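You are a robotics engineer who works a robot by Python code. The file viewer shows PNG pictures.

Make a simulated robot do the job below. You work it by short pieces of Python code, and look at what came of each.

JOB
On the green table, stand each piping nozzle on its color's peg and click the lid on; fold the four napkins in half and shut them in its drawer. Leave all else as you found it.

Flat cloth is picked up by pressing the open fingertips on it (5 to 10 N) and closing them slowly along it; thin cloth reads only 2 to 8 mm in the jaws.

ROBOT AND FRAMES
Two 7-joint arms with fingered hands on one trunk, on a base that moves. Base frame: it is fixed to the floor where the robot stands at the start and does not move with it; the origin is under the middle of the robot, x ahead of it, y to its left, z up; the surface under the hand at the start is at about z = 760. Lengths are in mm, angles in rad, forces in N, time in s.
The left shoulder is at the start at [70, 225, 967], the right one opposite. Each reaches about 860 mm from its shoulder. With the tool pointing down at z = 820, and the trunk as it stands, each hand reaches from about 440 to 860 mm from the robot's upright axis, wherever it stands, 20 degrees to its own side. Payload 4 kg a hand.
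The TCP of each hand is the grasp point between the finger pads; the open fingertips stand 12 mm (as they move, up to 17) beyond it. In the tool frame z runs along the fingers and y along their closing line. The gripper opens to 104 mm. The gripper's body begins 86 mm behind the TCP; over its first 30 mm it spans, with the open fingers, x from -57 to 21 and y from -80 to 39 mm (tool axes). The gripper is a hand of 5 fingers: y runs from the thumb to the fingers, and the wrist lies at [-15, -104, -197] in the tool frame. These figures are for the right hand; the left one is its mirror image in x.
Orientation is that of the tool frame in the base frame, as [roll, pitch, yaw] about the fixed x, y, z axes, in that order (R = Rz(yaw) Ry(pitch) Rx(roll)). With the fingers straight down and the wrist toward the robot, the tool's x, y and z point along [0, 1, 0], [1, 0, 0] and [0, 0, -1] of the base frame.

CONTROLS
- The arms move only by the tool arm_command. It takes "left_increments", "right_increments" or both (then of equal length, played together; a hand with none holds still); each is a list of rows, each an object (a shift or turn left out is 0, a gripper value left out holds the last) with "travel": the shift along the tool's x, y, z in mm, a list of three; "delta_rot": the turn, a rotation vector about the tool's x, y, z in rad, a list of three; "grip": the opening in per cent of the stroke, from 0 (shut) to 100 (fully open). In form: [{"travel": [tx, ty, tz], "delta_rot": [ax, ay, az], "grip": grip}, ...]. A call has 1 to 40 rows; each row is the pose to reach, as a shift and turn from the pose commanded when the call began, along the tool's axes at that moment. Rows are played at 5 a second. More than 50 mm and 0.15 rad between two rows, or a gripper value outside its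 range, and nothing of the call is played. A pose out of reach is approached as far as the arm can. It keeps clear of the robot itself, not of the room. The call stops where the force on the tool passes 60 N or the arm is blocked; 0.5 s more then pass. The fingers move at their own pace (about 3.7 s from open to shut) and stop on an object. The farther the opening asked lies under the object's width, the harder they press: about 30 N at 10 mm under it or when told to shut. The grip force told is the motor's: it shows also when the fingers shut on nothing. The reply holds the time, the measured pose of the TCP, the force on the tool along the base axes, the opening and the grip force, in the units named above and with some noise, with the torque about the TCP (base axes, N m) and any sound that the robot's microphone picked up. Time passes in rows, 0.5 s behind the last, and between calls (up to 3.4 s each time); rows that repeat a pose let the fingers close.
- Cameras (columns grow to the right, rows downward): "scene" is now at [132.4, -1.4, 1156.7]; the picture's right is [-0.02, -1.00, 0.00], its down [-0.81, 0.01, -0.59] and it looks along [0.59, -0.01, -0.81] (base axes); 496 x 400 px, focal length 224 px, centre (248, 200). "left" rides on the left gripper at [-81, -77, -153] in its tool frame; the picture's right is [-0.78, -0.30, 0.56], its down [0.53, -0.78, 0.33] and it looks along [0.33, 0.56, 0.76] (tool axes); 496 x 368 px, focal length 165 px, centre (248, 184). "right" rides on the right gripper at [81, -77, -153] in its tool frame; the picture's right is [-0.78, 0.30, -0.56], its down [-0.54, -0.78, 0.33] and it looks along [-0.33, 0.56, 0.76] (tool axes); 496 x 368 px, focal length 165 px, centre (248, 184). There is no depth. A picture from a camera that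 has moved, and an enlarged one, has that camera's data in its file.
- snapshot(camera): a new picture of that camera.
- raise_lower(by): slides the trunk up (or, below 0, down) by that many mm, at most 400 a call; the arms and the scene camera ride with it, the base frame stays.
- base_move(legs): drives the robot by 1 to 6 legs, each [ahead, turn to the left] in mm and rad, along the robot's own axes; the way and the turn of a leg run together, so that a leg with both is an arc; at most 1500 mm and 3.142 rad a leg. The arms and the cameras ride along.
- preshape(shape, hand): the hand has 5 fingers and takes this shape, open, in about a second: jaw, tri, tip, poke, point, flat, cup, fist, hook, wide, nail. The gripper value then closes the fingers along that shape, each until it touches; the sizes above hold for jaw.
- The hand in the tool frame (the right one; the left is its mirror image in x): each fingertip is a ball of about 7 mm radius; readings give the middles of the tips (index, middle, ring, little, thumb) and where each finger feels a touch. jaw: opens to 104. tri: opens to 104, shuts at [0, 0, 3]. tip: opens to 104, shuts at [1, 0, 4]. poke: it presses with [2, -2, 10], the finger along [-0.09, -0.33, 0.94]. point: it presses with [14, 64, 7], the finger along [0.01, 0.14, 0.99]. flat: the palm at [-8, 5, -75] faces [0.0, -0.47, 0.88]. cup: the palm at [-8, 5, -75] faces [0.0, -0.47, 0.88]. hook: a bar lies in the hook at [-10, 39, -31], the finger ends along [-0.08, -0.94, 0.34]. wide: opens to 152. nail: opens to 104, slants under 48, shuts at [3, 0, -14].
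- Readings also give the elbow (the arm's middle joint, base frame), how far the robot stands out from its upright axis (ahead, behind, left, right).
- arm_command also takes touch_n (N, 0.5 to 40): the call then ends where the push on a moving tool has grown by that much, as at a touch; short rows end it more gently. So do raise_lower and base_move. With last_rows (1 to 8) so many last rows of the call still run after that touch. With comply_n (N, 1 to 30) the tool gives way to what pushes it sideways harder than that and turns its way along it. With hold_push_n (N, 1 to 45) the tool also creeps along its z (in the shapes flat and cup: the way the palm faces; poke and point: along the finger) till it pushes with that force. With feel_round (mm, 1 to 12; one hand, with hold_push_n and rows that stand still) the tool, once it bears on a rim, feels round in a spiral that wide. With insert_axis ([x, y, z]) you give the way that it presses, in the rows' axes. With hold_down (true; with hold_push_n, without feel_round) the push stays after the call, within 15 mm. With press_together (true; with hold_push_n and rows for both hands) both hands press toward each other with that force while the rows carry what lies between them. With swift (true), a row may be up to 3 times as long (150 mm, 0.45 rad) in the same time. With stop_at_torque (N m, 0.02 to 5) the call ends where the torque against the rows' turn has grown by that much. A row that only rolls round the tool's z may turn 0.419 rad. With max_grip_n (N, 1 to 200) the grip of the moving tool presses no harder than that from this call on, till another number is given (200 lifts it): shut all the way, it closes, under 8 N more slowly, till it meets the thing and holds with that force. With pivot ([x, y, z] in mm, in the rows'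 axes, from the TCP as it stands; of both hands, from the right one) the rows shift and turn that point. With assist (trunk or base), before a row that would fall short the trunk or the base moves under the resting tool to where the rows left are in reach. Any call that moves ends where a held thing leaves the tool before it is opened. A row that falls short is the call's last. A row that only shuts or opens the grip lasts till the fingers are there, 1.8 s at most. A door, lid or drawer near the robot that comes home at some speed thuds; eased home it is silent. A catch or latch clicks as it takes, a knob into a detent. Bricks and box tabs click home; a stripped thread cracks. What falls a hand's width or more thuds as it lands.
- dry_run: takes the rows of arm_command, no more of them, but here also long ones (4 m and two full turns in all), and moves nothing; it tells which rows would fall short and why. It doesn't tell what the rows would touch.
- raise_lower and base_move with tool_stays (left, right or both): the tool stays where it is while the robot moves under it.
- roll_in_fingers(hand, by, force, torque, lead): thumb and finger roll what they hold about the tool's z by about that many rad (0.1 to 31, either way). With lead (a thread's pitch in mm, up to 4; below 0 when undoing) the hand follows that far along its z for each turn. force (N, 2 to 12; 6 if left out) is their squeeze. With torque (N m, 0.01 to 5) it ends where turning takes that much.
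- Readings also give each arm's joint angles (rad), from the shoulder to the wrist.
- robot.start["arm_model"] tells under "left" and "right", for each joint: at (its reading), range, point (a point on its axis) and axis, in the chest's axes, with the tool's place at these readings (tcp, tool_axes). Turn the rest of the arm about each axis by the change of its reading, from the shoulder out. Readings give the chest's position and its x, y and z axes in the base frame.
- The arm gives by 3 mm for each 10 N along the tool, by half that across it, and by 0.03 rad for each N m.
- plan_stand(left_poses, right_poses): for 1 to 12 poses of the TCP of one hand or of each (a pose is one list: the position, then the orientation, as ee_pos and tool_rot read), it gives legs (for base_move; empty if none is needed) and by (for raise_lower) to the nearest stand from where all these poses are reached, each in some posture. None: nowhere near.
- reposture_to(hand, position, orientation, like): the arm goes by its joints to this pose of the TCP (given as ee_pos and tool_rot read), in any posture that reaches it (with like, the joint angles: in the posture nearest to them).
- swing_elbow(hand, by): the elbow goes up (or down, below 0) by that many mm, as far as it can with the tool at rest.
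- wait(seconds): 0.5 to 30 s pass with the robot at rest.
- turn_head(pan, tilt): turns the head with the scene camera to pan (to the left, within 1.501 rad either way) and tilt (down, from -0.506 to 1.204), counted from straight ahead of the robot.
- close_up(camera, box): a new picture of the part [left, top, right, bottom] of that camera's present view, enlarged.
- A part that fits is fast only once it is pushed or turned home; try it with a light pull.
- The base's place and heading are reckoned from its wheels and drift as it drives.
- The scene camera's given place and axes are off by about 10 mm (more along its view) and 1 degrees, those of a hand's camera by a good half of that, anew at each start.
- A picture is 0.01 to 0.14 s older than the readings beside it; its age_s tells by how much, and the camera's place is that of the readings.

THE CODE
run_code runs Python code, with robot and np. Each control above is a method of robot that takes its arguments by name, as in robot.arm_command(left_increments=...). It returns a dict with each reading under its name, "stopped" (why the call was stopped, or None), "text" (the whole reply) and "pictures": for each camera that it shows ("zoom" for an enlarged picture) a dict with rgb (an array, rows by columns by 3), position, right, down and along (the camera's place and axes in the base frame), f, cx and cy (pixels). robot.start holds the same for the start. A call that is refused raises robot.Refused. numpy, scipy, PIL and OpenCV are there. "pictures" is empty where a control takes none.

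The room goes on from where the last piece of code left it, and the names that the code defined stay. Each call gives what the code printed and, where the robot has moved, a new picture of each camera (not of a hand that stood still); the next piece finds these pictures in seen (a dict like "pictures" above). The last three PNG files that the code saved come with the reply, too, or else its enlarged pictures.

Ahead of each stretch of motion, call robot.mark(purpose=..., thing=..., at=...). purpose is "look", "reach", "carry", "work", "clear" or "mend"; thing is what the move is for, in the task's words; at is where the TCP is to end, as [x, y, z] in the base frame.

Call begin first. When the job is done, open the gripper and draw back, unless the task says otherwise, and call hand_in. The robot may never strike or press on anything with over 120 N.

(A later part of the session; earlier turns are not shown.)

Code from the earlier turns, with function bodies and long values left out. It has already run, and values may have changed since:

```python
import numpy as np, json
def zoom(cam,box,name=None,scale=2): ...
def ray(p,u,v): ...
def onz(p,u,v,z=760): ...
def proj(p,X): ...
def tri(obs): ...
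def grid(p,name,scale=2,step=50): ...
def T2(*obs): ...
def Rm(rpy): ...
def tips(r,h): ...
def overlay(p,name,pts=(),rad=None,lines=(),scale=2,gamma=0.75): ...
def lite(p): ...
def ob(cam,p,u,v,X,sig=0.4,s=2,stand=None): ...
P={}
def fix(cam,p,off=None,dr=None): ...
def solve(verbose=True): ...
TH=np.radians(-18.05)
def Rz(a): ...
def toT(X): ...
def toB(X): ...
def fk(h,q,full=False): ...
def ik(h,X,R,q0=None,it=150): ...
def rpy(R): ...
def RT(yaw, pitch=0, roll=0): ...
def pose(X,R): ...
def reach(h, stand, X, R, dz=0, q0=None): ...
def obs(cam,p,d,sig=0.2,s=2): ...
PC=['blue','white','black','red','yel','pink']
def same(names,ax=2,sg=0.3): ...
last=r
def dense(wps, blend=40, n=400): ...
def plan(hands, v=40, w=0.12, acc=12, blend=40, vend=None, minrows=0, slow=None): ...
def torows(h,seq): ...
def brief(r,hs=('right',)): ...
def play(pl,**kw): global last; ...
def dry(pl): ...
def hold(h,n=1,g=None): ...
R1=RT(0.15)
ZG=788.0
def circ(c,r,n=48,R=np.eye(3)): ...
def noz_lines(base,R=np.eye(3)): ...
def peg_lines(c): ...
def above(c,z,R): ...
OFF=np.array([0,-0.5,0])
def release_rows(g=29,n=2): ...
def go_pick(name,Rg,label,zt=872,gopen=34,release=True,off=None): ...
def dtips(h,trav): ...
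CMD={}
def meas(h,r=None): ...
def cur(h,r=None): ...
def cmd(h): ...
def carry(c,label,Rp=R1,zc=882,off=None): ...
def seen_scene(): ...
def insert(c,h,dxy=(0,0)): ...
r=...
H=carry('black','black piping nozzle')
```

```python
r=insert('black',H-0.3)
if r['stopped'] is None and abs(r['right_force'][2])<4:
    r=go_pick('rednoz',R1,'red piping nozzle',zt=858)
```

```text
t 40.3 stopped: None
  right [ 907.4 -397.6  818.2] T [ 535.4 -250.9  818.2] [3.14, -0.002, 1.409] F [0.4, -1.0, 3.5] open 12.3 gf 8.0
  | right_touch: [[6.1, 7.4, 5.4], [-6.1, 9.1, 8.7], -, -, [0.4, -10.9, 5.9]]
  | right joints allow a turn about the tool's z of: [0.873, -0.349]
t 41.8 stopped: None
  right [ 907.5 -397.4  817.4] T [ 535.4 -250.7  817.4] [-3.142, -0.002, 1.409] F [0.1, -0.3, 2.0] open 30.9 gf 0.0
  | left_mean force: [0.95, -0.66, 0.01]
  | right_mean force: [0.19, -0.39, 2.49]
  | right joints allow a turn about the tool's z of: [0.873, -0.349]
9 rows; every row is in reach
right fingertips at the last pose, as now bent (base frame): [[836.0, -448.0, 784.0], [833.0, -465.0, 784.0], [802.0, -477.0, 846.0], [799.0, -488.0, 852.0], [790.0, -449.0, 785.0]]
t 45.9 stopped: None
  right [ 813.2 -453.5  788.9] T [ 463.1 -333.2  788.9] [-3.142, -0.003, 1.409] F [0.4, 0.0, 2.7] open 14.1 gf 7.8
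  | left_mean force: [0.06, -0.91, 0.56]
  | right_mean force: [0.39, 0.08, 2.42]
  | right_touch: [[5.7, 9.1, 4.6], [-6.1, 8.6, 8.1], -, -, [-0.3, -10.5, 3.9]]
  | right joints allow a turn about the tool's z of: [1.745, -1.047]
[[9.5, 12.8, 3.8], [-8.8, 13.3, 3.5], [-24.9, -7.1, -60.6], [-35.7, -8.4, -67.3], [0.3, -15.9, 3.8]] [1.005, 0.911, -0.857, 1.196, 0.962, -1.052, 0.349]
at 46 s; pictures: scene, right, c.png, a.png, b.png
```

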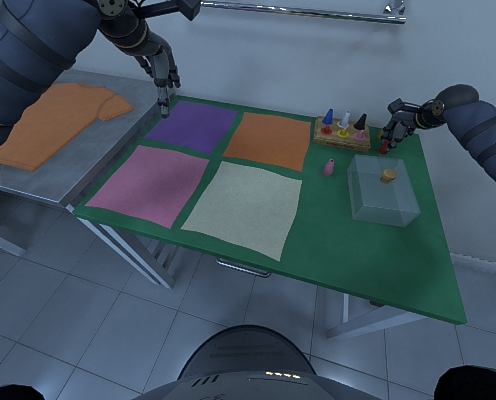

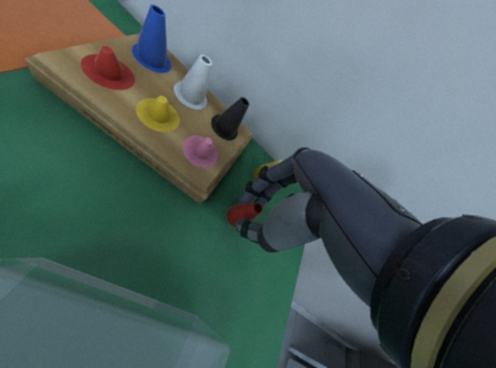

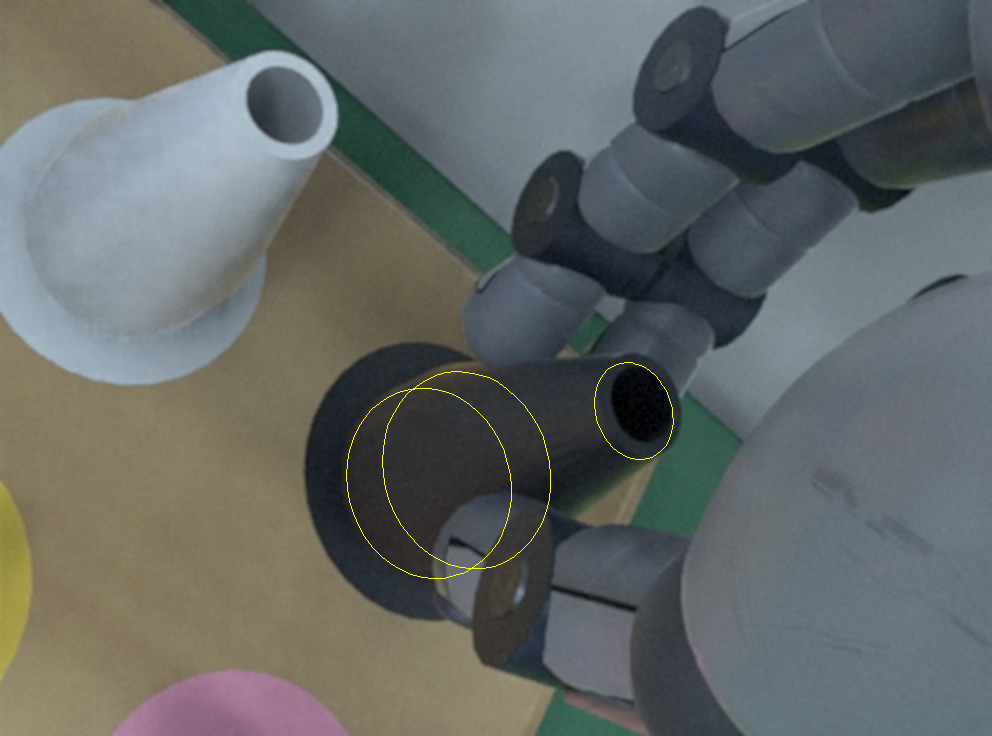

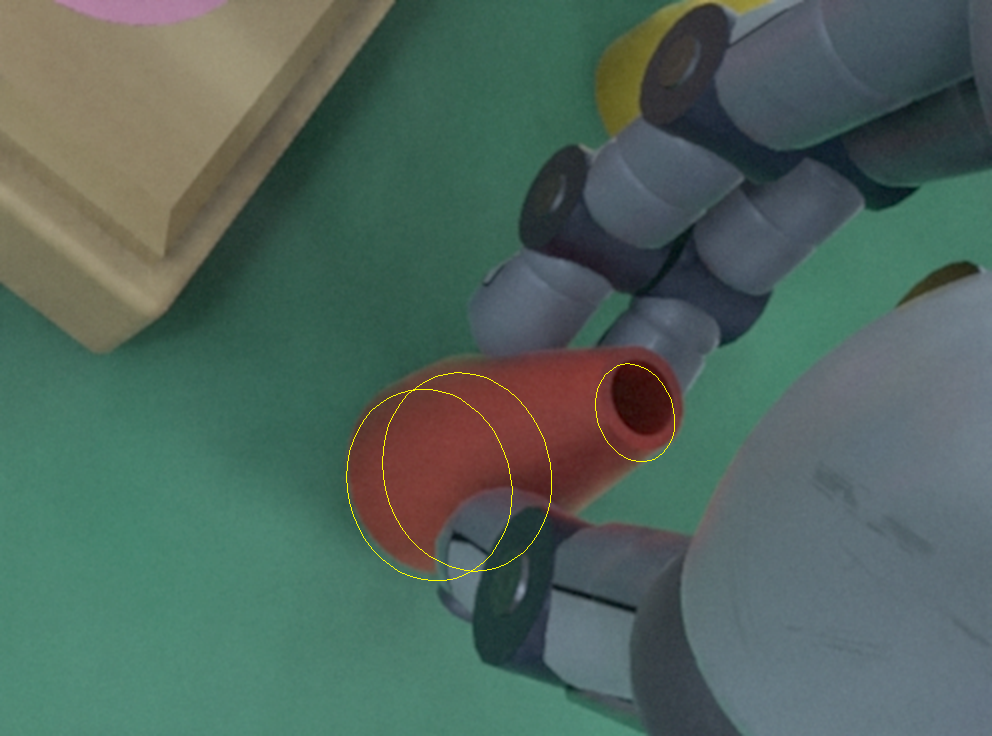

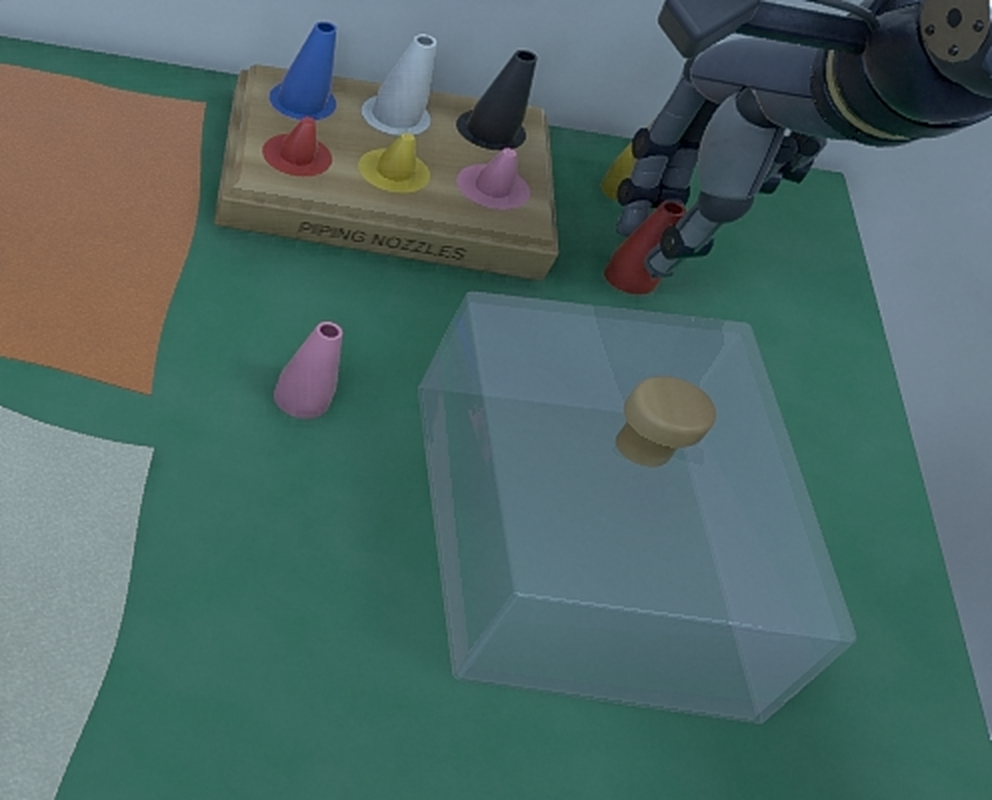

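```python
H=carry('red','red piping nozzle',zc=870);print(H)
```

```text
11 rows; every row is in reach
right fingertips at the last pose, as now bent (base frame): [[903.0, -275.0, 843.0], [900.0, -293.0, 843.0], [878.0, -306.0, 909.0], [875.0, -316.0, 914.0], [873.0, -280.0, 844.0]]
t 48.5 stopped: None
  right [ 889.1 -281.6  846.3] T [ 482.  -146.3  846.3] [-3.14, -0.003, 1.408] F [0.9, -0.1, 1.4] open 14.1 gf 8.0
  | right_touch: [[5.9, 9.7, 5.1], [-6.3, 9.0, 6.7], -, -, [0.0, -10.1, 3.9]]
  | right joints allow a turn about the tool's z of: [1.047, -1.047]
[[9.5, 12.8, 3.8], [-8.8, 13.3, 3.5], [-25.5, -4.4, -65.4], [-36.6, -6.7, -70.8], [0.3, -15.9, 3.8]] [ 889.  -282.4  846.4]
29.399999999999977
at 49 s; pictures: scene, right, a.png, b.png
```

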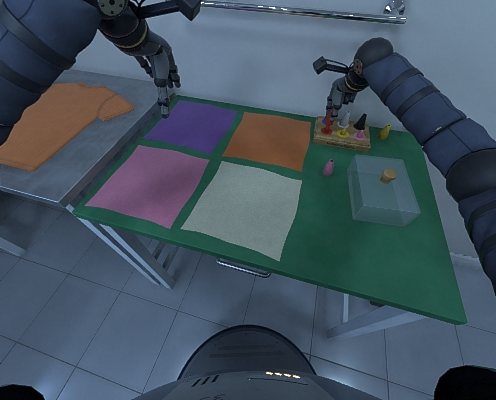

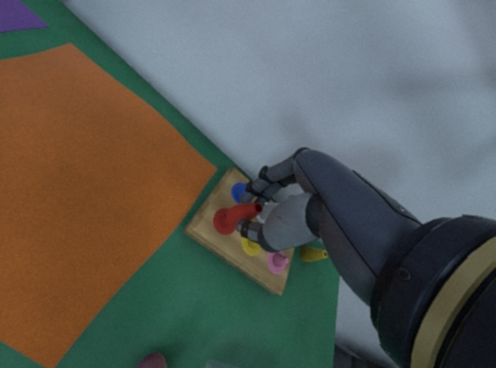

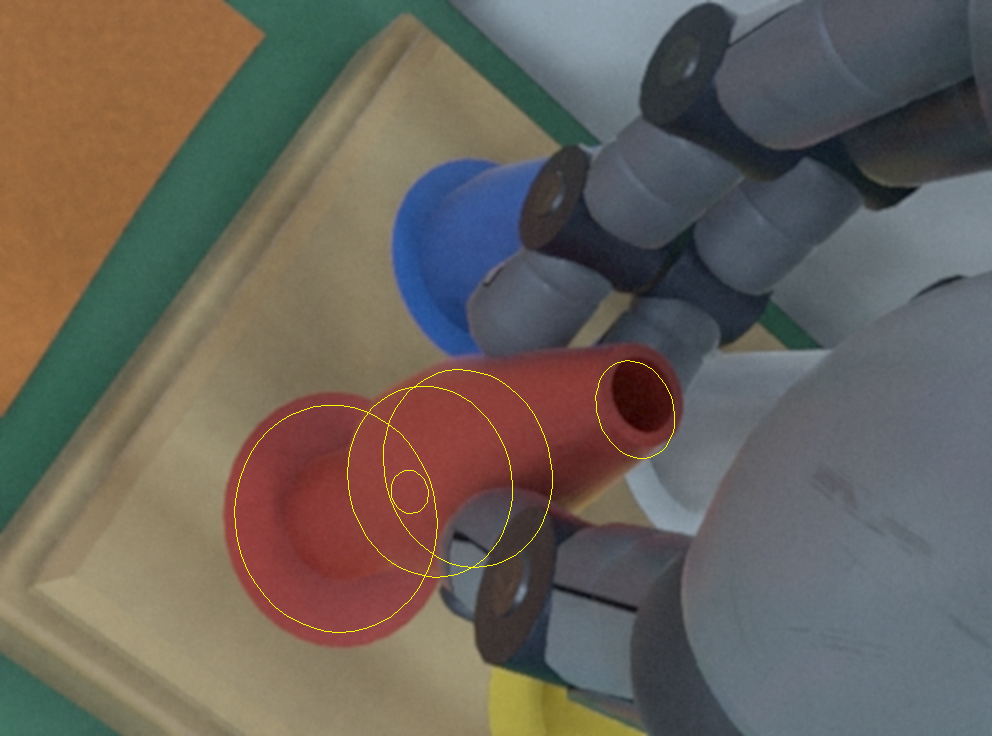

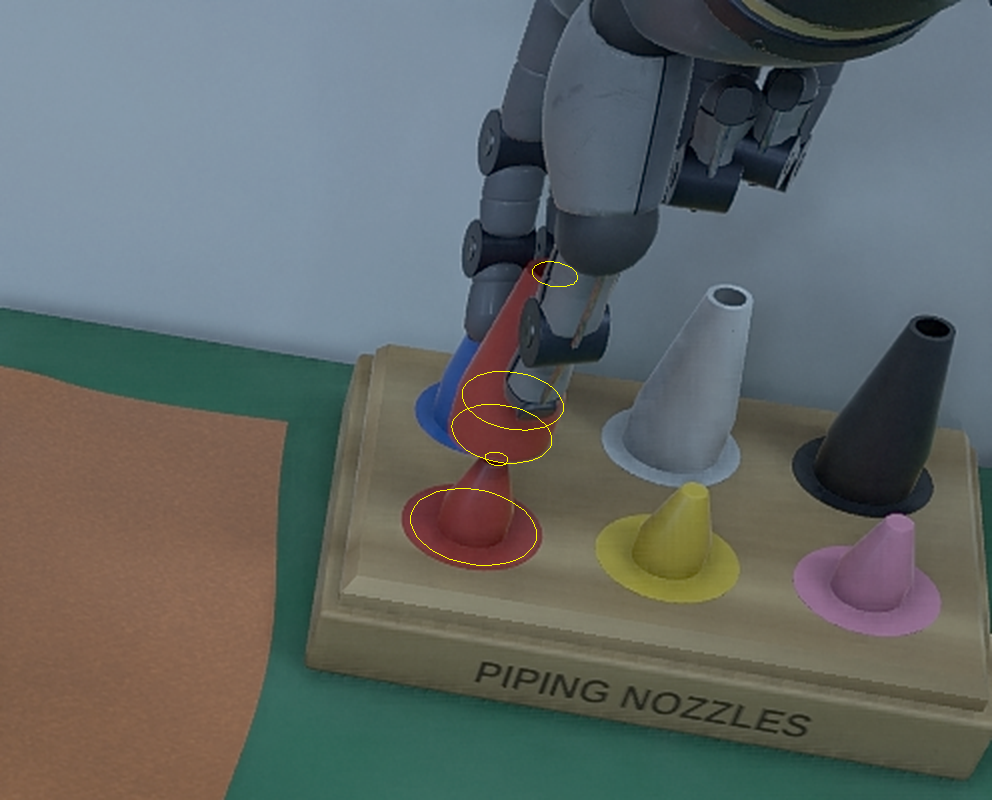

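```python
k1=zoom('right',[195,165,290,245]);u,v=proj(fix('scene',seen_scene()),P['red tip']);k2=zoom('scene',[int(u-41),int(v-38),int(u+42),int(v+29)])
pm,Rm_=meas('right')
for nm,a,b in [('PIP',(680,62),(492,143)),('DIP',(551,197),(474,248)),('thumb IP',(510,588),(530,333))]:
    X,e=T2((fix('right',k1),*a),(fix('scene',k2),*b));print(nm,Rm_.T@(X-pm),e)
r=insert('red',H-0.3)
k3=zoom('left',[413,0,496,62]);grid(k3,'a.png')
```

```text
PIP [ 17.3  31.8 -32.2] [0.0, 0.0]
DIP [16.  22.6 -8.9] [0.1, 0.1]
thumb IP [  8.  -26.1 -16.1] [0.3, 0.3]
t 50.3 stopped: None
  right [ 889.  -282.2  817.4] T [ 482.1 -146.9  817.4] [-3.142, -0.003, 1.409] F [-0.9, -0.6, 2.8] open 14.1 gf 8.3
  | right_touch: [[6.3, 8.7, 5.4], [-5.8, 9.4, 5.9], -, -, [-0.9, -9.4, 3.8]]
  | right joints allow a turn about the tool's z of: [1.047, -1.047]
at 50 s; pictures: scene, right, c.png, a.png
```

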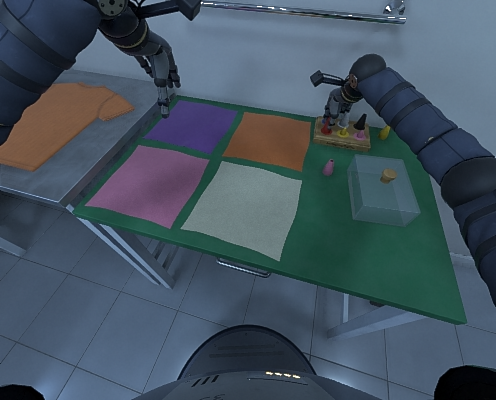

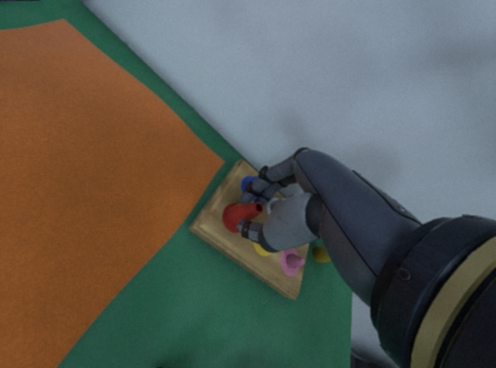

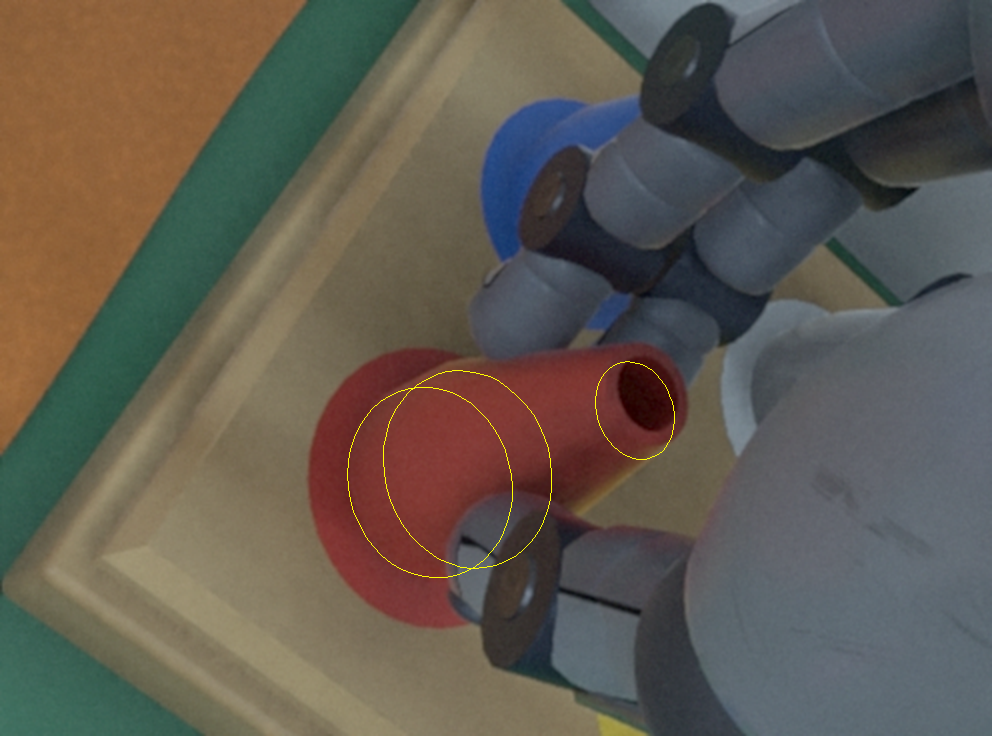

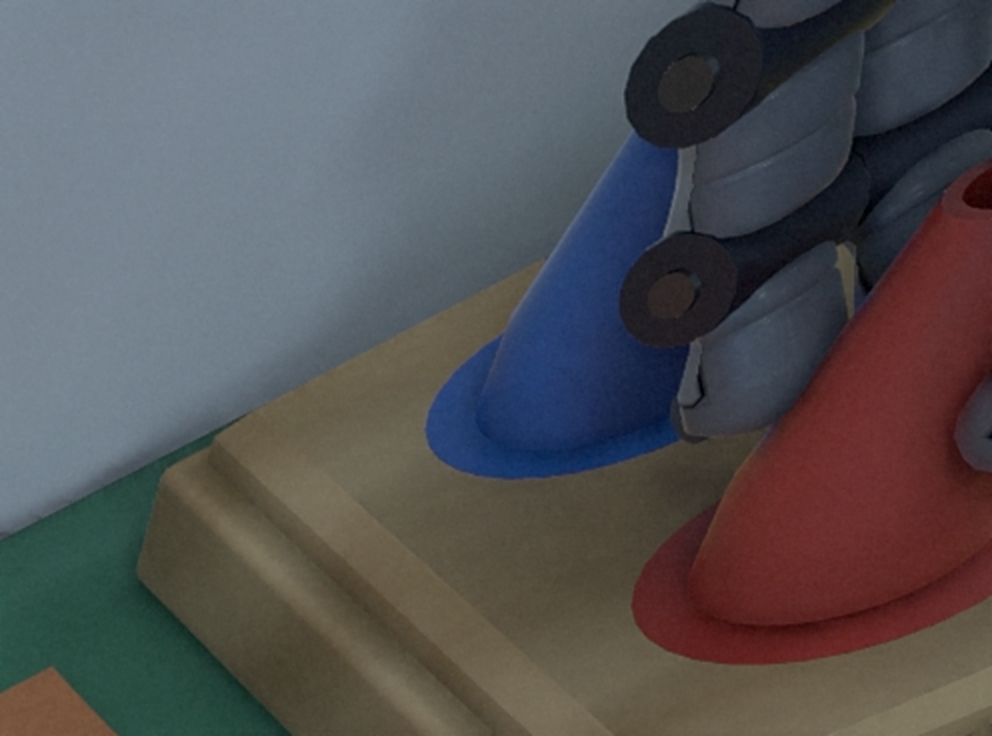

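```python
def go_pick(name,Rg,label,zt=872,gopen=34,grel=29,release=True,off=None,back=0):
    p0,R0=cur('right')
    X=np.r_[P[name][:2],ZG]-Rg@(OFF if off is None else off)*[1,1,0]
    if release:
        robot.mark(purpose='clear',thing='piping nozzle on its peg',at=[p0[0],p0[1],zt])
        r=play({'right':[(p0,R0,grel)]})
        p0,R0=cur('right')
    robot.mark(purpose='reach',thing=label,at=list(X))
    pl=plan({'right':[(np.r_[p0[:2],zt+8],R0,grel),(np.r_[X[:2],zt]-Rz(TH)@[back,0,0],Rg,gopen),(X,Rg,gopen)]},v=42,w=0.13,acc=12,blend=[30,40],slow={2:20})
    d=dry(pl)
    if 'every row' not in d['text']: return None
    pl['right']+=[(X,Rg,0)]*2
    r=play(pl,max_grip_n=8);print(r['right_fingertips'],r['right_joint angles'])
    c1=zoom('right',[195,165,290,245]); overlay(fix('right',c1),'a.png',lines=noz_lines(np.r_[P[name][:2],759.5]))
    c2=zoom('scene',[295,105,425,240]); grid(c2,'b.png')
    return r
r=go_pick('yelnoz',RT(0.0),'yellow piping nozzle',zt=868,gopen=28,grel=26,off=np.array([0,0.7,0]),back=5)
```

```text
t 51.8 stopped: None
  right [ 889.4 -282.3  816.8] T [ 482.5 -146.8  816.8] [-3.142, -0.003, 1.409] F [0.2, -0.7, 2.2] open 25.8 gf 0.1
  | left_mean force: [-0.78, -0.09, -0.92]
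  | right_mean force: [-0.26, -0.67, 2.57]
  | right joints allow a turn about the tool's z of: [1.047, -1.047]
13 rows; every row is in reach
right fingertips at the last pose, as now bent (base frame): [[908.0, -479.0, 784.0], [904.0, -496.0, 784.0], [873.0, -502.0, 844.0], [867.0, -512.0, 850.0], [866.0, -474.0, 785.0]]
t 56.5 stopped: None
  right [ 887.1 -480.7  787.8] T [ 541.8 -336.2  787.8] [3.14, 0.0, 1.257] F [0.8, 0.6, 2.4] open 15.6 gf 6.2
  | left_mean force: [-1.42, -0.81, -1.67]
  | right_mean force: [0.56, 0.58, 2.86]
  | right_touch: [[5.1, 10.4, 4.8], [-5.9, 11.1, 8.0], -, -, [-1.0, -11.8, 4.4]]
  | right joints allow a turn about the tool's z of: [0.698, -0.349]
[[7.5, 14.7, 4.2], [-8.7, 15.3, 4.2], [-25.1, -6.9, -62.0], [-36.2, -6.5, -68.6], [0.2, -15.4, 3.1]] [1.229, 0.616, -0.867, 0.592, 0.874, -0.963, 0.218]
at 57 s; pictures: scene, right, a.png, b.png
```

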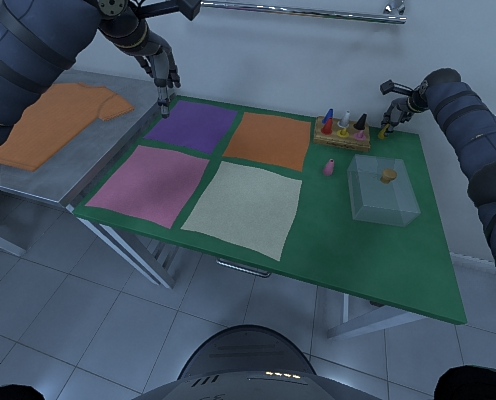

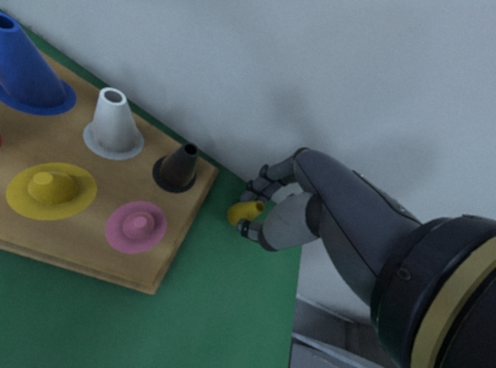

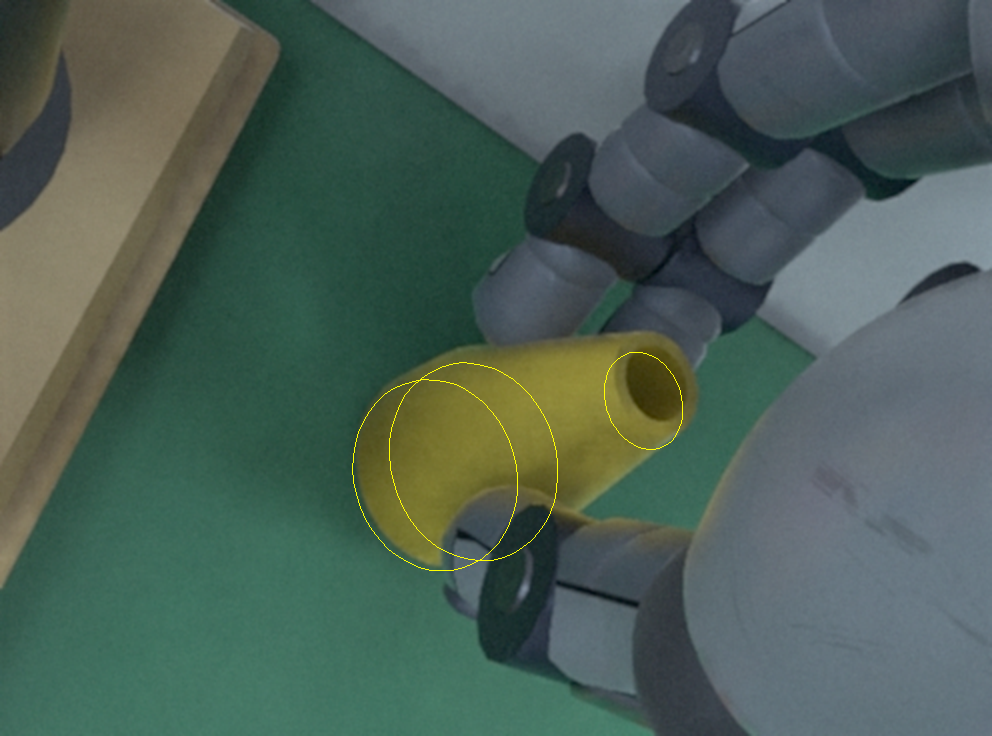

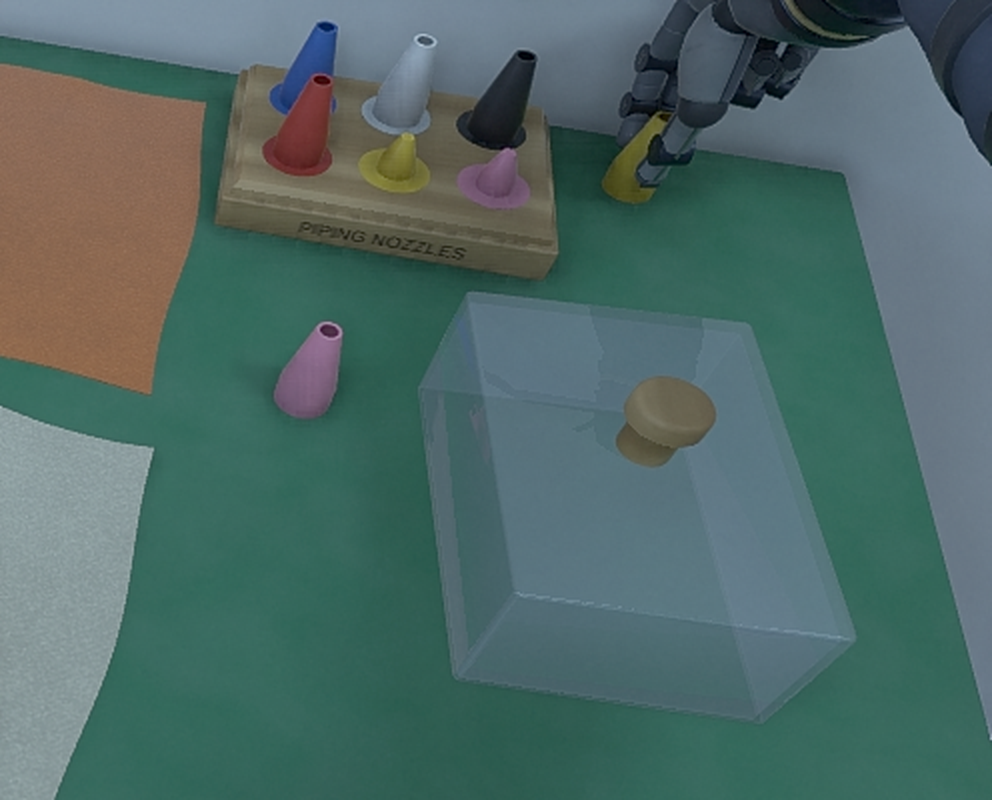

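```python
OFF=np.array([0,1.5,0])
H=carry('yel','yellow piping nozzle',zc=884);print(H)
```

```text
11 rows; every row is in reach
right fingertips at the last pose, as now bent (base frame): [[888.0, -326.0, 841.0], [885.0, -343.0, 841.0], [861.0, -355.0, 907.0], [859.0, -366.0, 913.0], [857.0, -329.0, 842.0]]
t 59.2 stopped: None
  right [ 872.  -331.7  844.9] T [ 481.3 -199.2  844.9] [-3.14, 0.002, 1.408] F [1.2, 0.7, 0.5] open 13.5 gf 7.6
  | right_touch: [[6.2, 10.7, 5.1], [-4.7, 11.3, 7.6], -, -, [0.3, -10.0, 5.0]]
  | right joints allow a turn about the tool's z of: [1.222, -1.047]
[[9.4, 13.6, 4.3], [-8.0, 14.0, 4.4], [-24.8, -4.6, -64.9], [-37.8, -5.5, -70.4], [0.2, -15.4, 3.1]] [ 871.5 -332.   845.3]
28.299999999999955
at 59 s; pictures: scene, right, a.png, b.png
```

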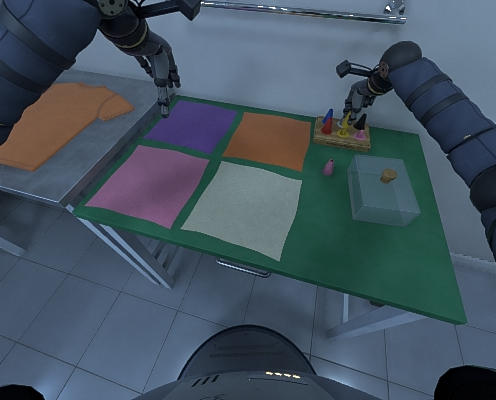

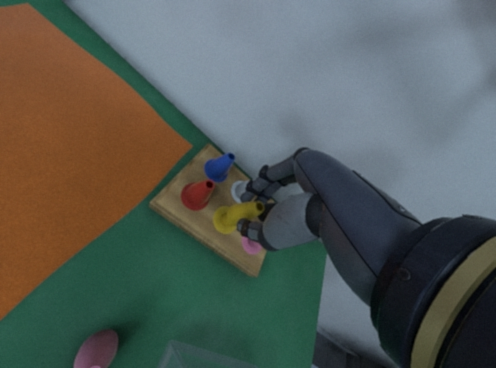

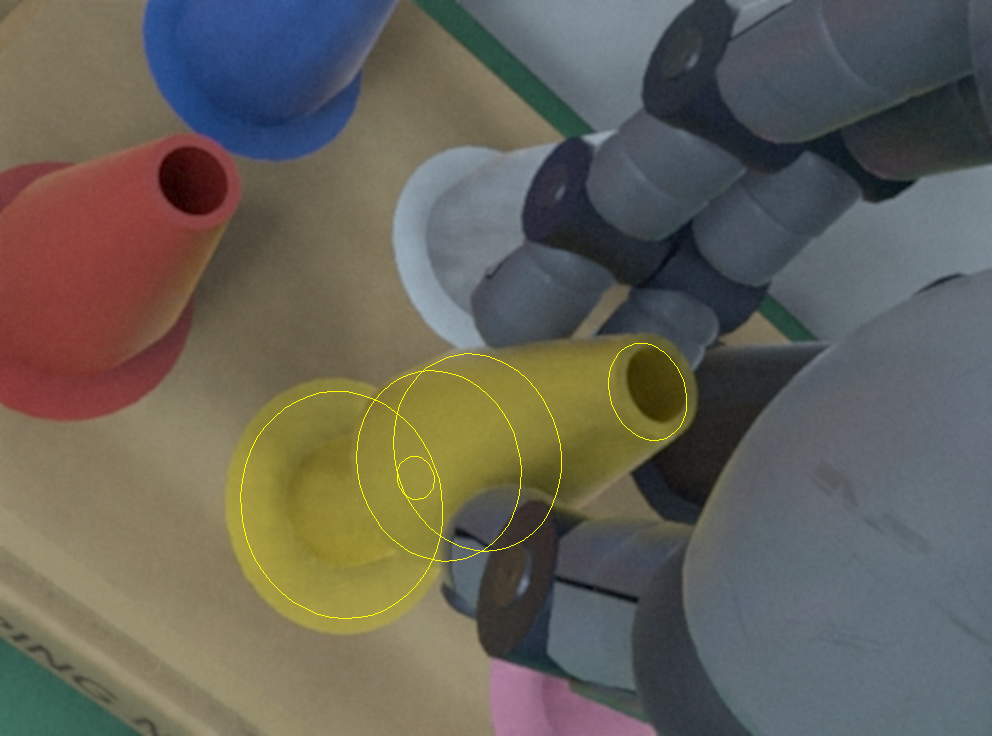

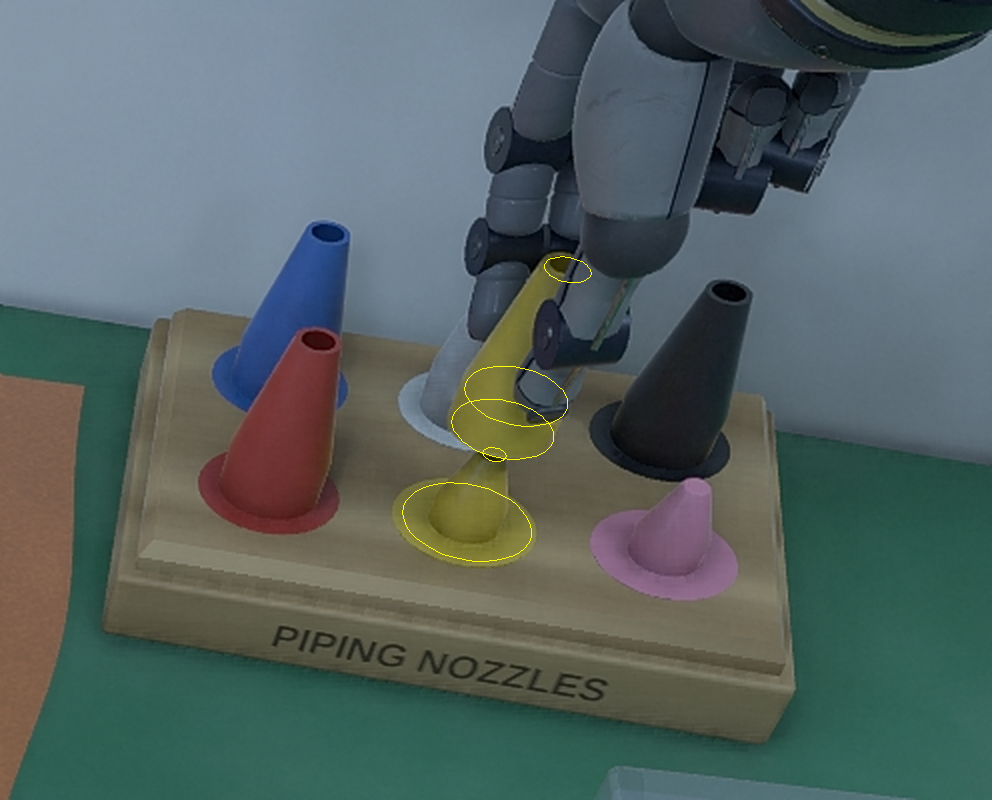

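```python
r=insert('yel',H-0.2)
OFF=np.array([0,0.3,0])
if r['stopped'] is None and abs(r['right_force'][2])<4.5:
    r=go_pick('pinknoz',RT(0.5),'pink piping nozzle',zt=862,grel=26,gopen=32)
```

```text
t 61.0 stopped: None
  right [ 871.6 -332.3  816.2] T [ 481.1 -199.9  816.2] [-3.14, 0.002, 1.408] F [0.5, -0.5, 3.5] open 13.5 gf 7.9
  | right_touch: [[6.0, 10.0, 5.1], [-5.3, 10.3, 7.8], -, -, [-0.1, -10.1, 5.1]]
  | right joints allow a turn about the tool's z of: [1.222, -1.047]
t 62.5 stopped: None
  right [ 871.5 -332.4  815.9] T [ 481.  -200.   815.9] [-3.14, 0.002, 1.408] F [0.5, -0.4, 2.9] open 25.5 gf 0.1
  | left_mean force: [0.57, -0.67, -0.5]
  | right_mean force: [0.52, -0.41, 3.05]
  | right joints allow a turn about the tool's z of: [1.222, -1.047]
12 rows; every row is in reach
right fingertips at the last pose, as now bent (base frame): [[750.0, -241.0, 784.0], [752.0, -259.0, 784.0], [729.0, -280.0, 845.0], [730.0, -292.0, 851.0], [710.0, -259.0, 785.0]]
t 67.0 stopped: None
  right [ 731.2 -254.3  788.1] T [ 323.4 -169.2  788.1] [3.14, 0.002, 1.754] F [1.1, 0.6, 2.5] open 14.7 gf 8.0
  | left_mean force: [0.39, -0.85, 0.12]
  | right_mean force: [1.16, 0.74, 2.54]
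  | right_touch: [[6.3, 11.6, 5.5], [-6.3, 10.9, 7.7], -, -, [0.4, -9.3, 4.0]]
  | right joints allow a turn about the tool's z of: [2.618, -3.142]
[[8.6, 16.2, 4.3], [-10.3, 14.9, 3.5], [-25.2, -7.0, -60.9], [-36.3, -7.7, -67.0], [0.4, -14.5, 2.9]] [0.915, 0.915, -0.948, 1.791, 0.866, -1.166, 0.585]
at 67 s; pictures: scene, right, c.png, a.png, b.png
```

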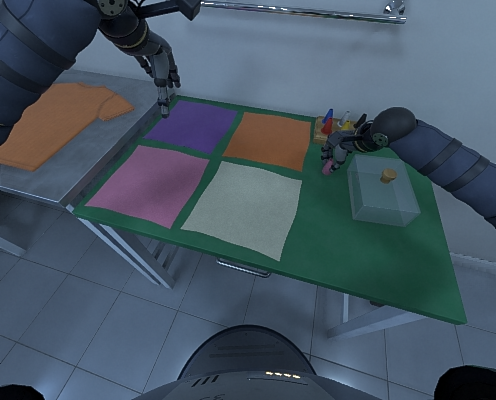

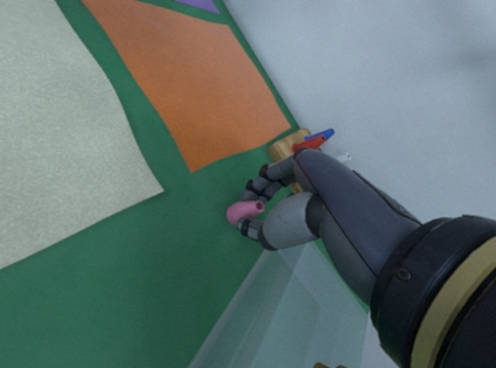

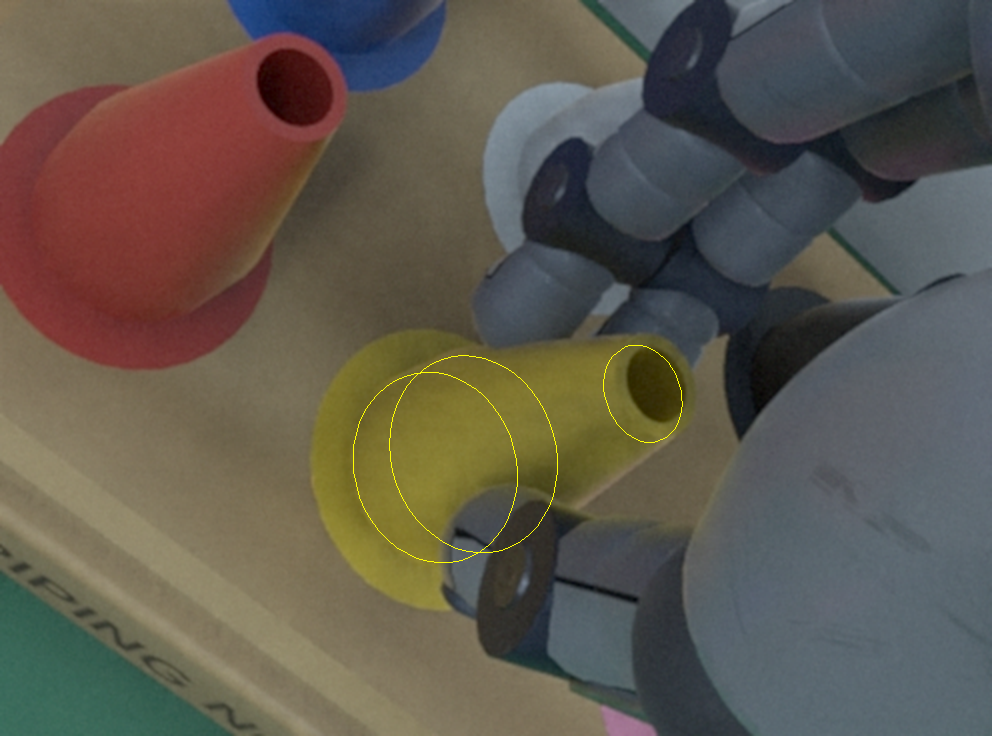

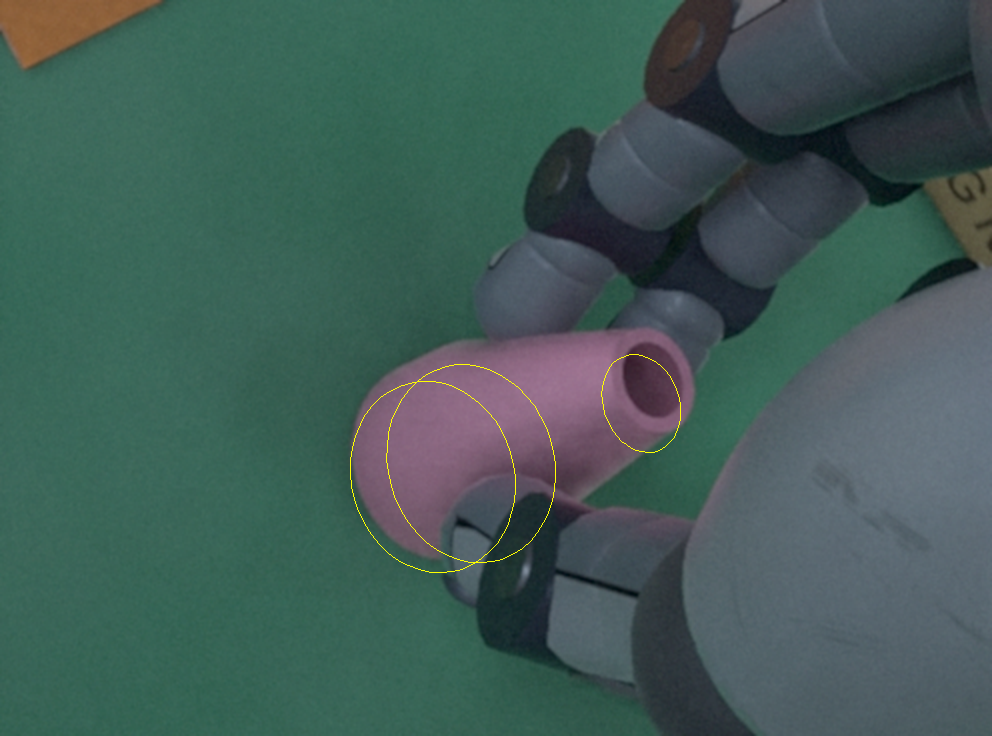

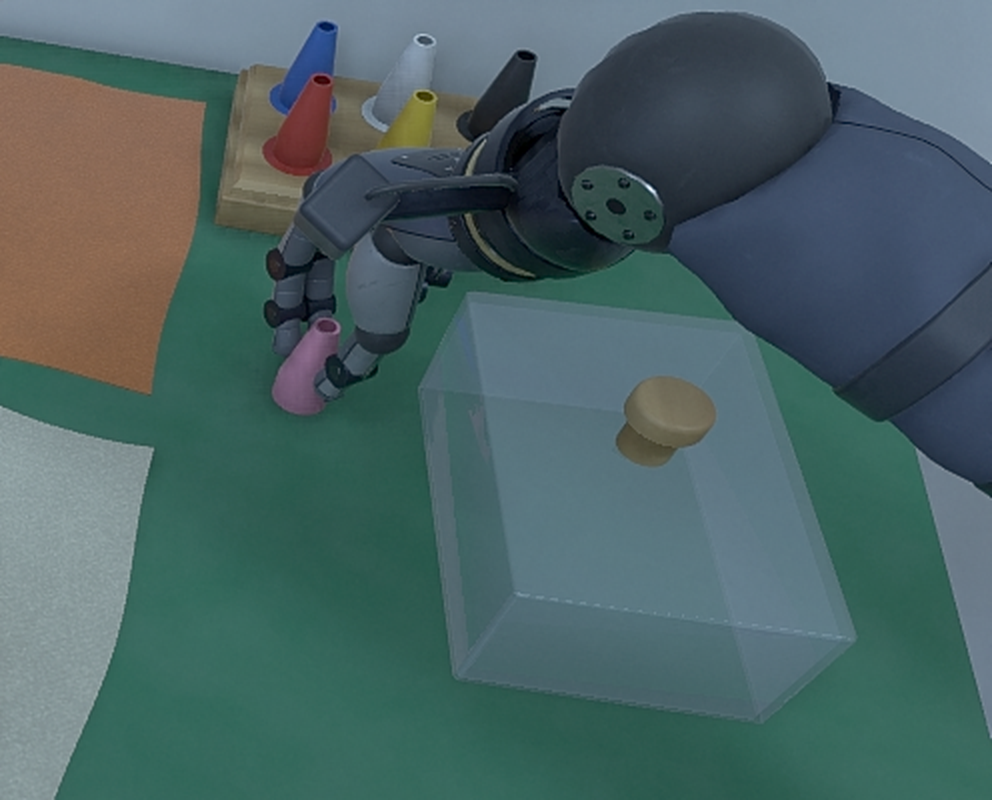

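```python
OFF=np.array([0,2.2,0])
H=carry('pink','pink piping nozzle',zc=878);print(H)
```

```text
12 rows; every row is in reach
right fingertips at the last pose, as now bent (base frame): [[873.0, -376.0, 842.0], [869.0, -393.0, 842.0], [844.0, -406.0, 908.0], [841.0, -416.0, 913.0], [841.0, -380.0, 843.0]]
t 69.8 stopped: None
  right [ 855.  -382.   845.4] T [ 480.7 -252.3  845.4] [-3.142, -0.003, 1.41] F [0.4, -1.0, 1.9] open 14.1 gf 7.9
  | right_touch: [[6.3, 10.9, 4.9], [-6.0, 11.4, 5.3], -, -, [-0.3, -9.4, 3.5]]
  | right joints allow a turn about the tool's z of: [1.396, -1.047]
[[8.6, 16.2, 4.3], [-10.3, 14.9, 3.5], [-24.4, -4.1, -65.3], [-36.6, -5.8, -69.9], [0.4, -14.5, 2.9]] [ 855.2 -382.   845.6]
28.600000000000023
at 70 s; pictures: scene, right, a.png, b.png
```

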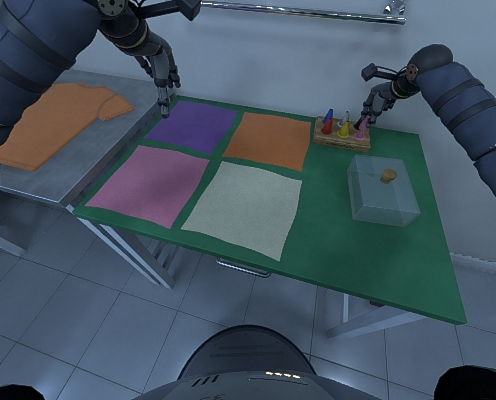

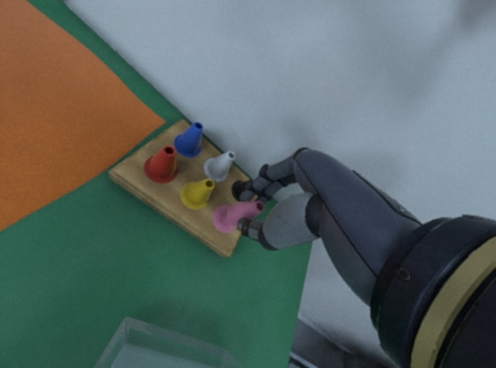

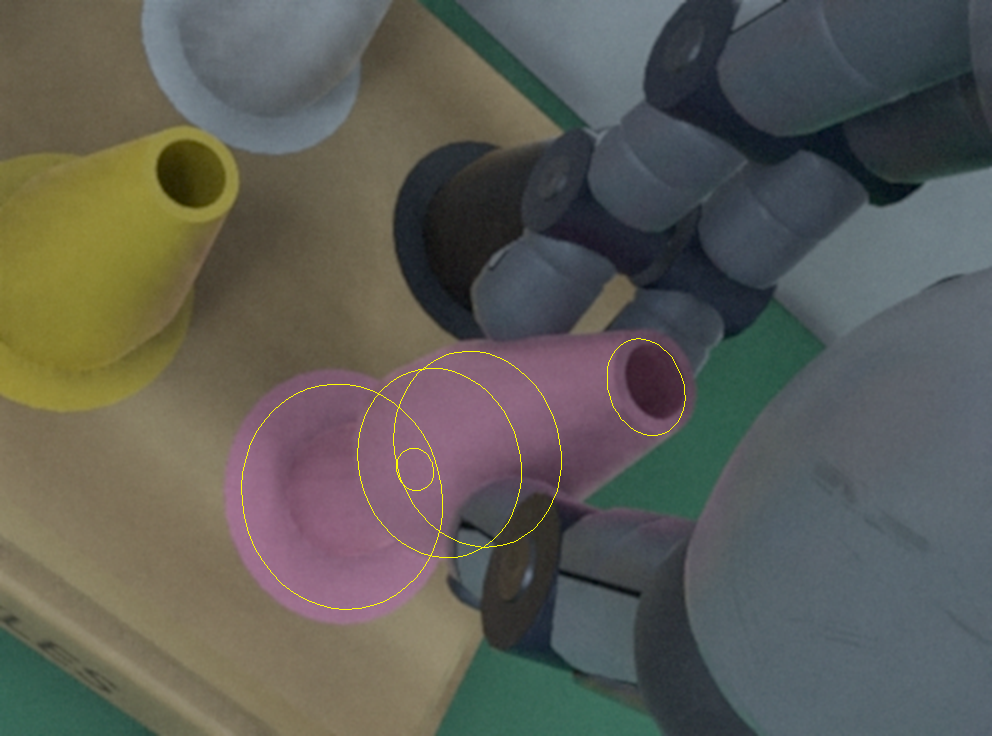

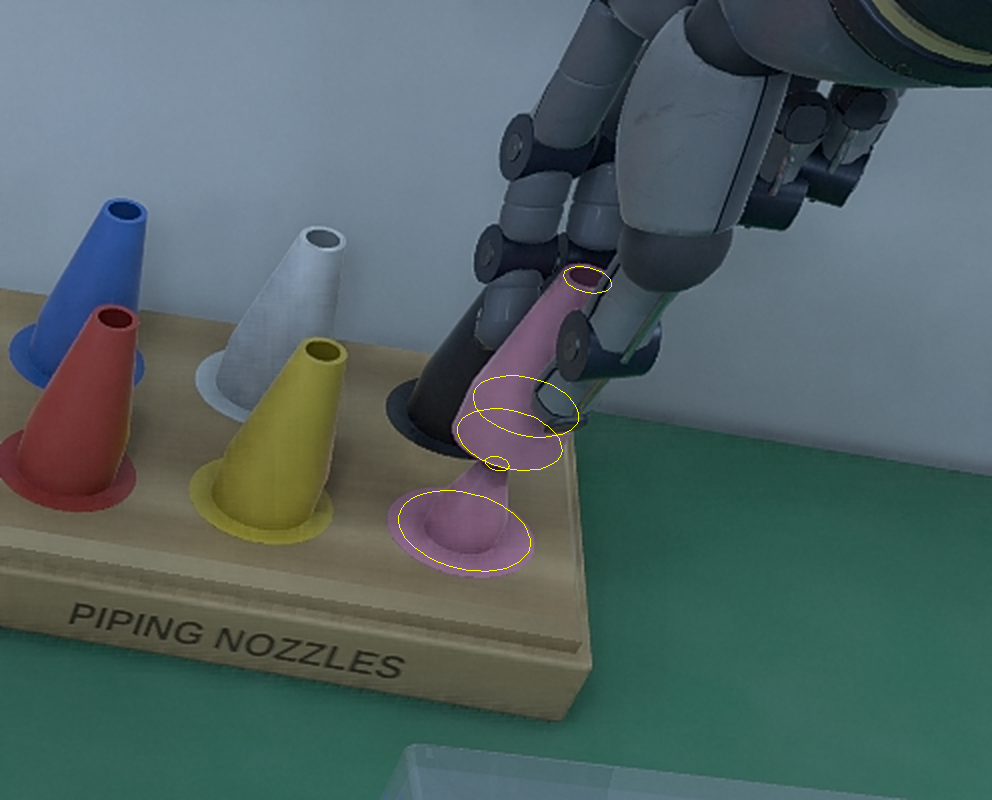

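```python
r=insert('pink',H-0.2)
p0,R0=cur('right')
KN=(P['lid FLt']+P['lid FRt']+P['lid BRt']+P['lid BLt'])/4; print(KN,P['knob'])
RC=np.mean([P[c+' tip'] for c in PC],0); print(RC,toT(RC))
for yg in (-0.5,-0.7,-0.9,1.4):
    yp=yg+np.radians(84.6 if yg<0 else -95.4)
    pl=plan({'right':[(np.r_[p0[:2],885],R0),(np.r_[KN[:2],890],RT(yg)),(np.r_[KN[:2],850],RT(yg)),(np.r_[KN[:2],945],RT(yg)),(np.r_[RC[:2],945],RT(yp)),(np.r_[RC[:2],868],RT(yp))]},v=48,w=0.145,acc=30)
    print(yg,yp);d=dry(pl)
    st_=(-309,-108,0.318)
    for X,y in ((np.r_[toT(KN)[:2],850],yg),(np.r_[toT(RC)[:2],945],yp),(np.r_[toT(RC)[:2],868],yp)):
        q,e,er,m=reach('right',st_,X,RT(y),100,q0=last['right_joint angles']);print('   ',round(e,1),round(m,2),q.round(2).tolist())
g1=zoom('scene',[365,155,410,192]);overlay(fix('scene',g1),'a.png',lines=[circ(P['knob'],15),circ(P['knob']-[0,0,10],16),circ(np.r_[P['knob'][:2],823],10)])
```

```text
t 71.5 stopped: None
  right [ 855.3 -382.3  816.3] T [ 481.1 -252.5  816.3] [3.14, -0.003, 1.41] F [-0.7, 0.2, 2.7] open 14.4 gf 8.0
  | right_touch: [[5.3, 10.9, 4.5], [-4.2, 10.6, 7.2], -, -, [1.7, -8.1, 3.9]]
  | right joints allow a turn about the tool's z of: [1.396, -0.873]
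[ 638.3 -358.6  822.4] [ 637.3 -356.   851.1]
[ 897.8 -340.   809.1] [ 508.4 -199.1  809.1]
-0.5 0.9765485471872026
23 rows; every row is in reach
right fingertips at the last pose, as now bent (base frame): [[904.0, -324.0, 864.0], [915.0, -337.0, 864.0], [910.0, -362.0, 934.0], [916.0, -373.0, 938.0], [886.0, -348.0, 865.0]]
    0.0 0.17 [0.88, 1.12, -0.83, 2.14, 0.72, -1.84, 1.53]
    0.1 0.26 [1.6, 0.41, -0.84, 0.29, 1.34, -1.36, -0.85]
    0.1 0.38 [1.43, 0.46, -0.83, 0.41, 1.37, -1.26, -0.85]
-0.7 0.7765485471872027
24 rows; every row is in reach
right fingertips at the last pose, as now bent (base frame): [[907.0, -325.0, 864.0], [915.0, -340.0, 864.0], [906.0, -364.0, 934.0], [909.0, -376.0, 938.0], [884.0, -346.0, 865.0]]
    0.1 0.02 [0.94, 1.05, -0.87, 2.09, 0.7, -1.99, 1.7]
    0.0 0.59 [1.49, 0.52, -0.85, 0.62, 1.25, -1.31, -0.48]
    0.1 0.64 [1.34, 0.55, -0.85, 0.68, 1.27, -1.19, -0.49]
-0.9 0.5765485471872026
25 rows; every row is in reach
right fingertips at the last pose, as now bent (base frame): [[910.0, -327.0, 864.0], [915.0, -344.0, 864.0], [901.0, -365.0, 934.0], [902.0, -377.0, 938.0], [883.0, -343.0, 865.0]]
    0.1 0.02 [1.27, 1.07, -1.28, 2.03, 0.88, -1.99, 2.01]
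    0.0 0.72 [1.45, 0.57, -0.86, 0.78, 1.13, -1.29, -0.18]
    0.0 0.79 [1.31, 0.59, -0.87, 0.83, 1.13, -1.16, -0.17]
1.4 -0.2650441064025906
28 rows; every row is in reach
right fingertips at the last pose, as now bent (base frame): [[916.0, -341.0, 864.0], [906.0, -355.0, 864.0], [881.0, -359.0, 934.0], [873.0, -368.0, 938.0], [886.0, -331.0, 865.0]]
    0.0 0.77 [0.82, 1.29, -0.72, 1.72, 1.85, -1.24, -0.8]
    0.0 0.51 [1.44, 0.49, -0.94, 0.92, 0.63, -1.5, 0.81]
    0.0 0.61 [1.31, 0.51, -0.95, 0.95, 0.59, -1.39, 0.88]
at 71 s; pictures: scene, right, c.png, a.png
```

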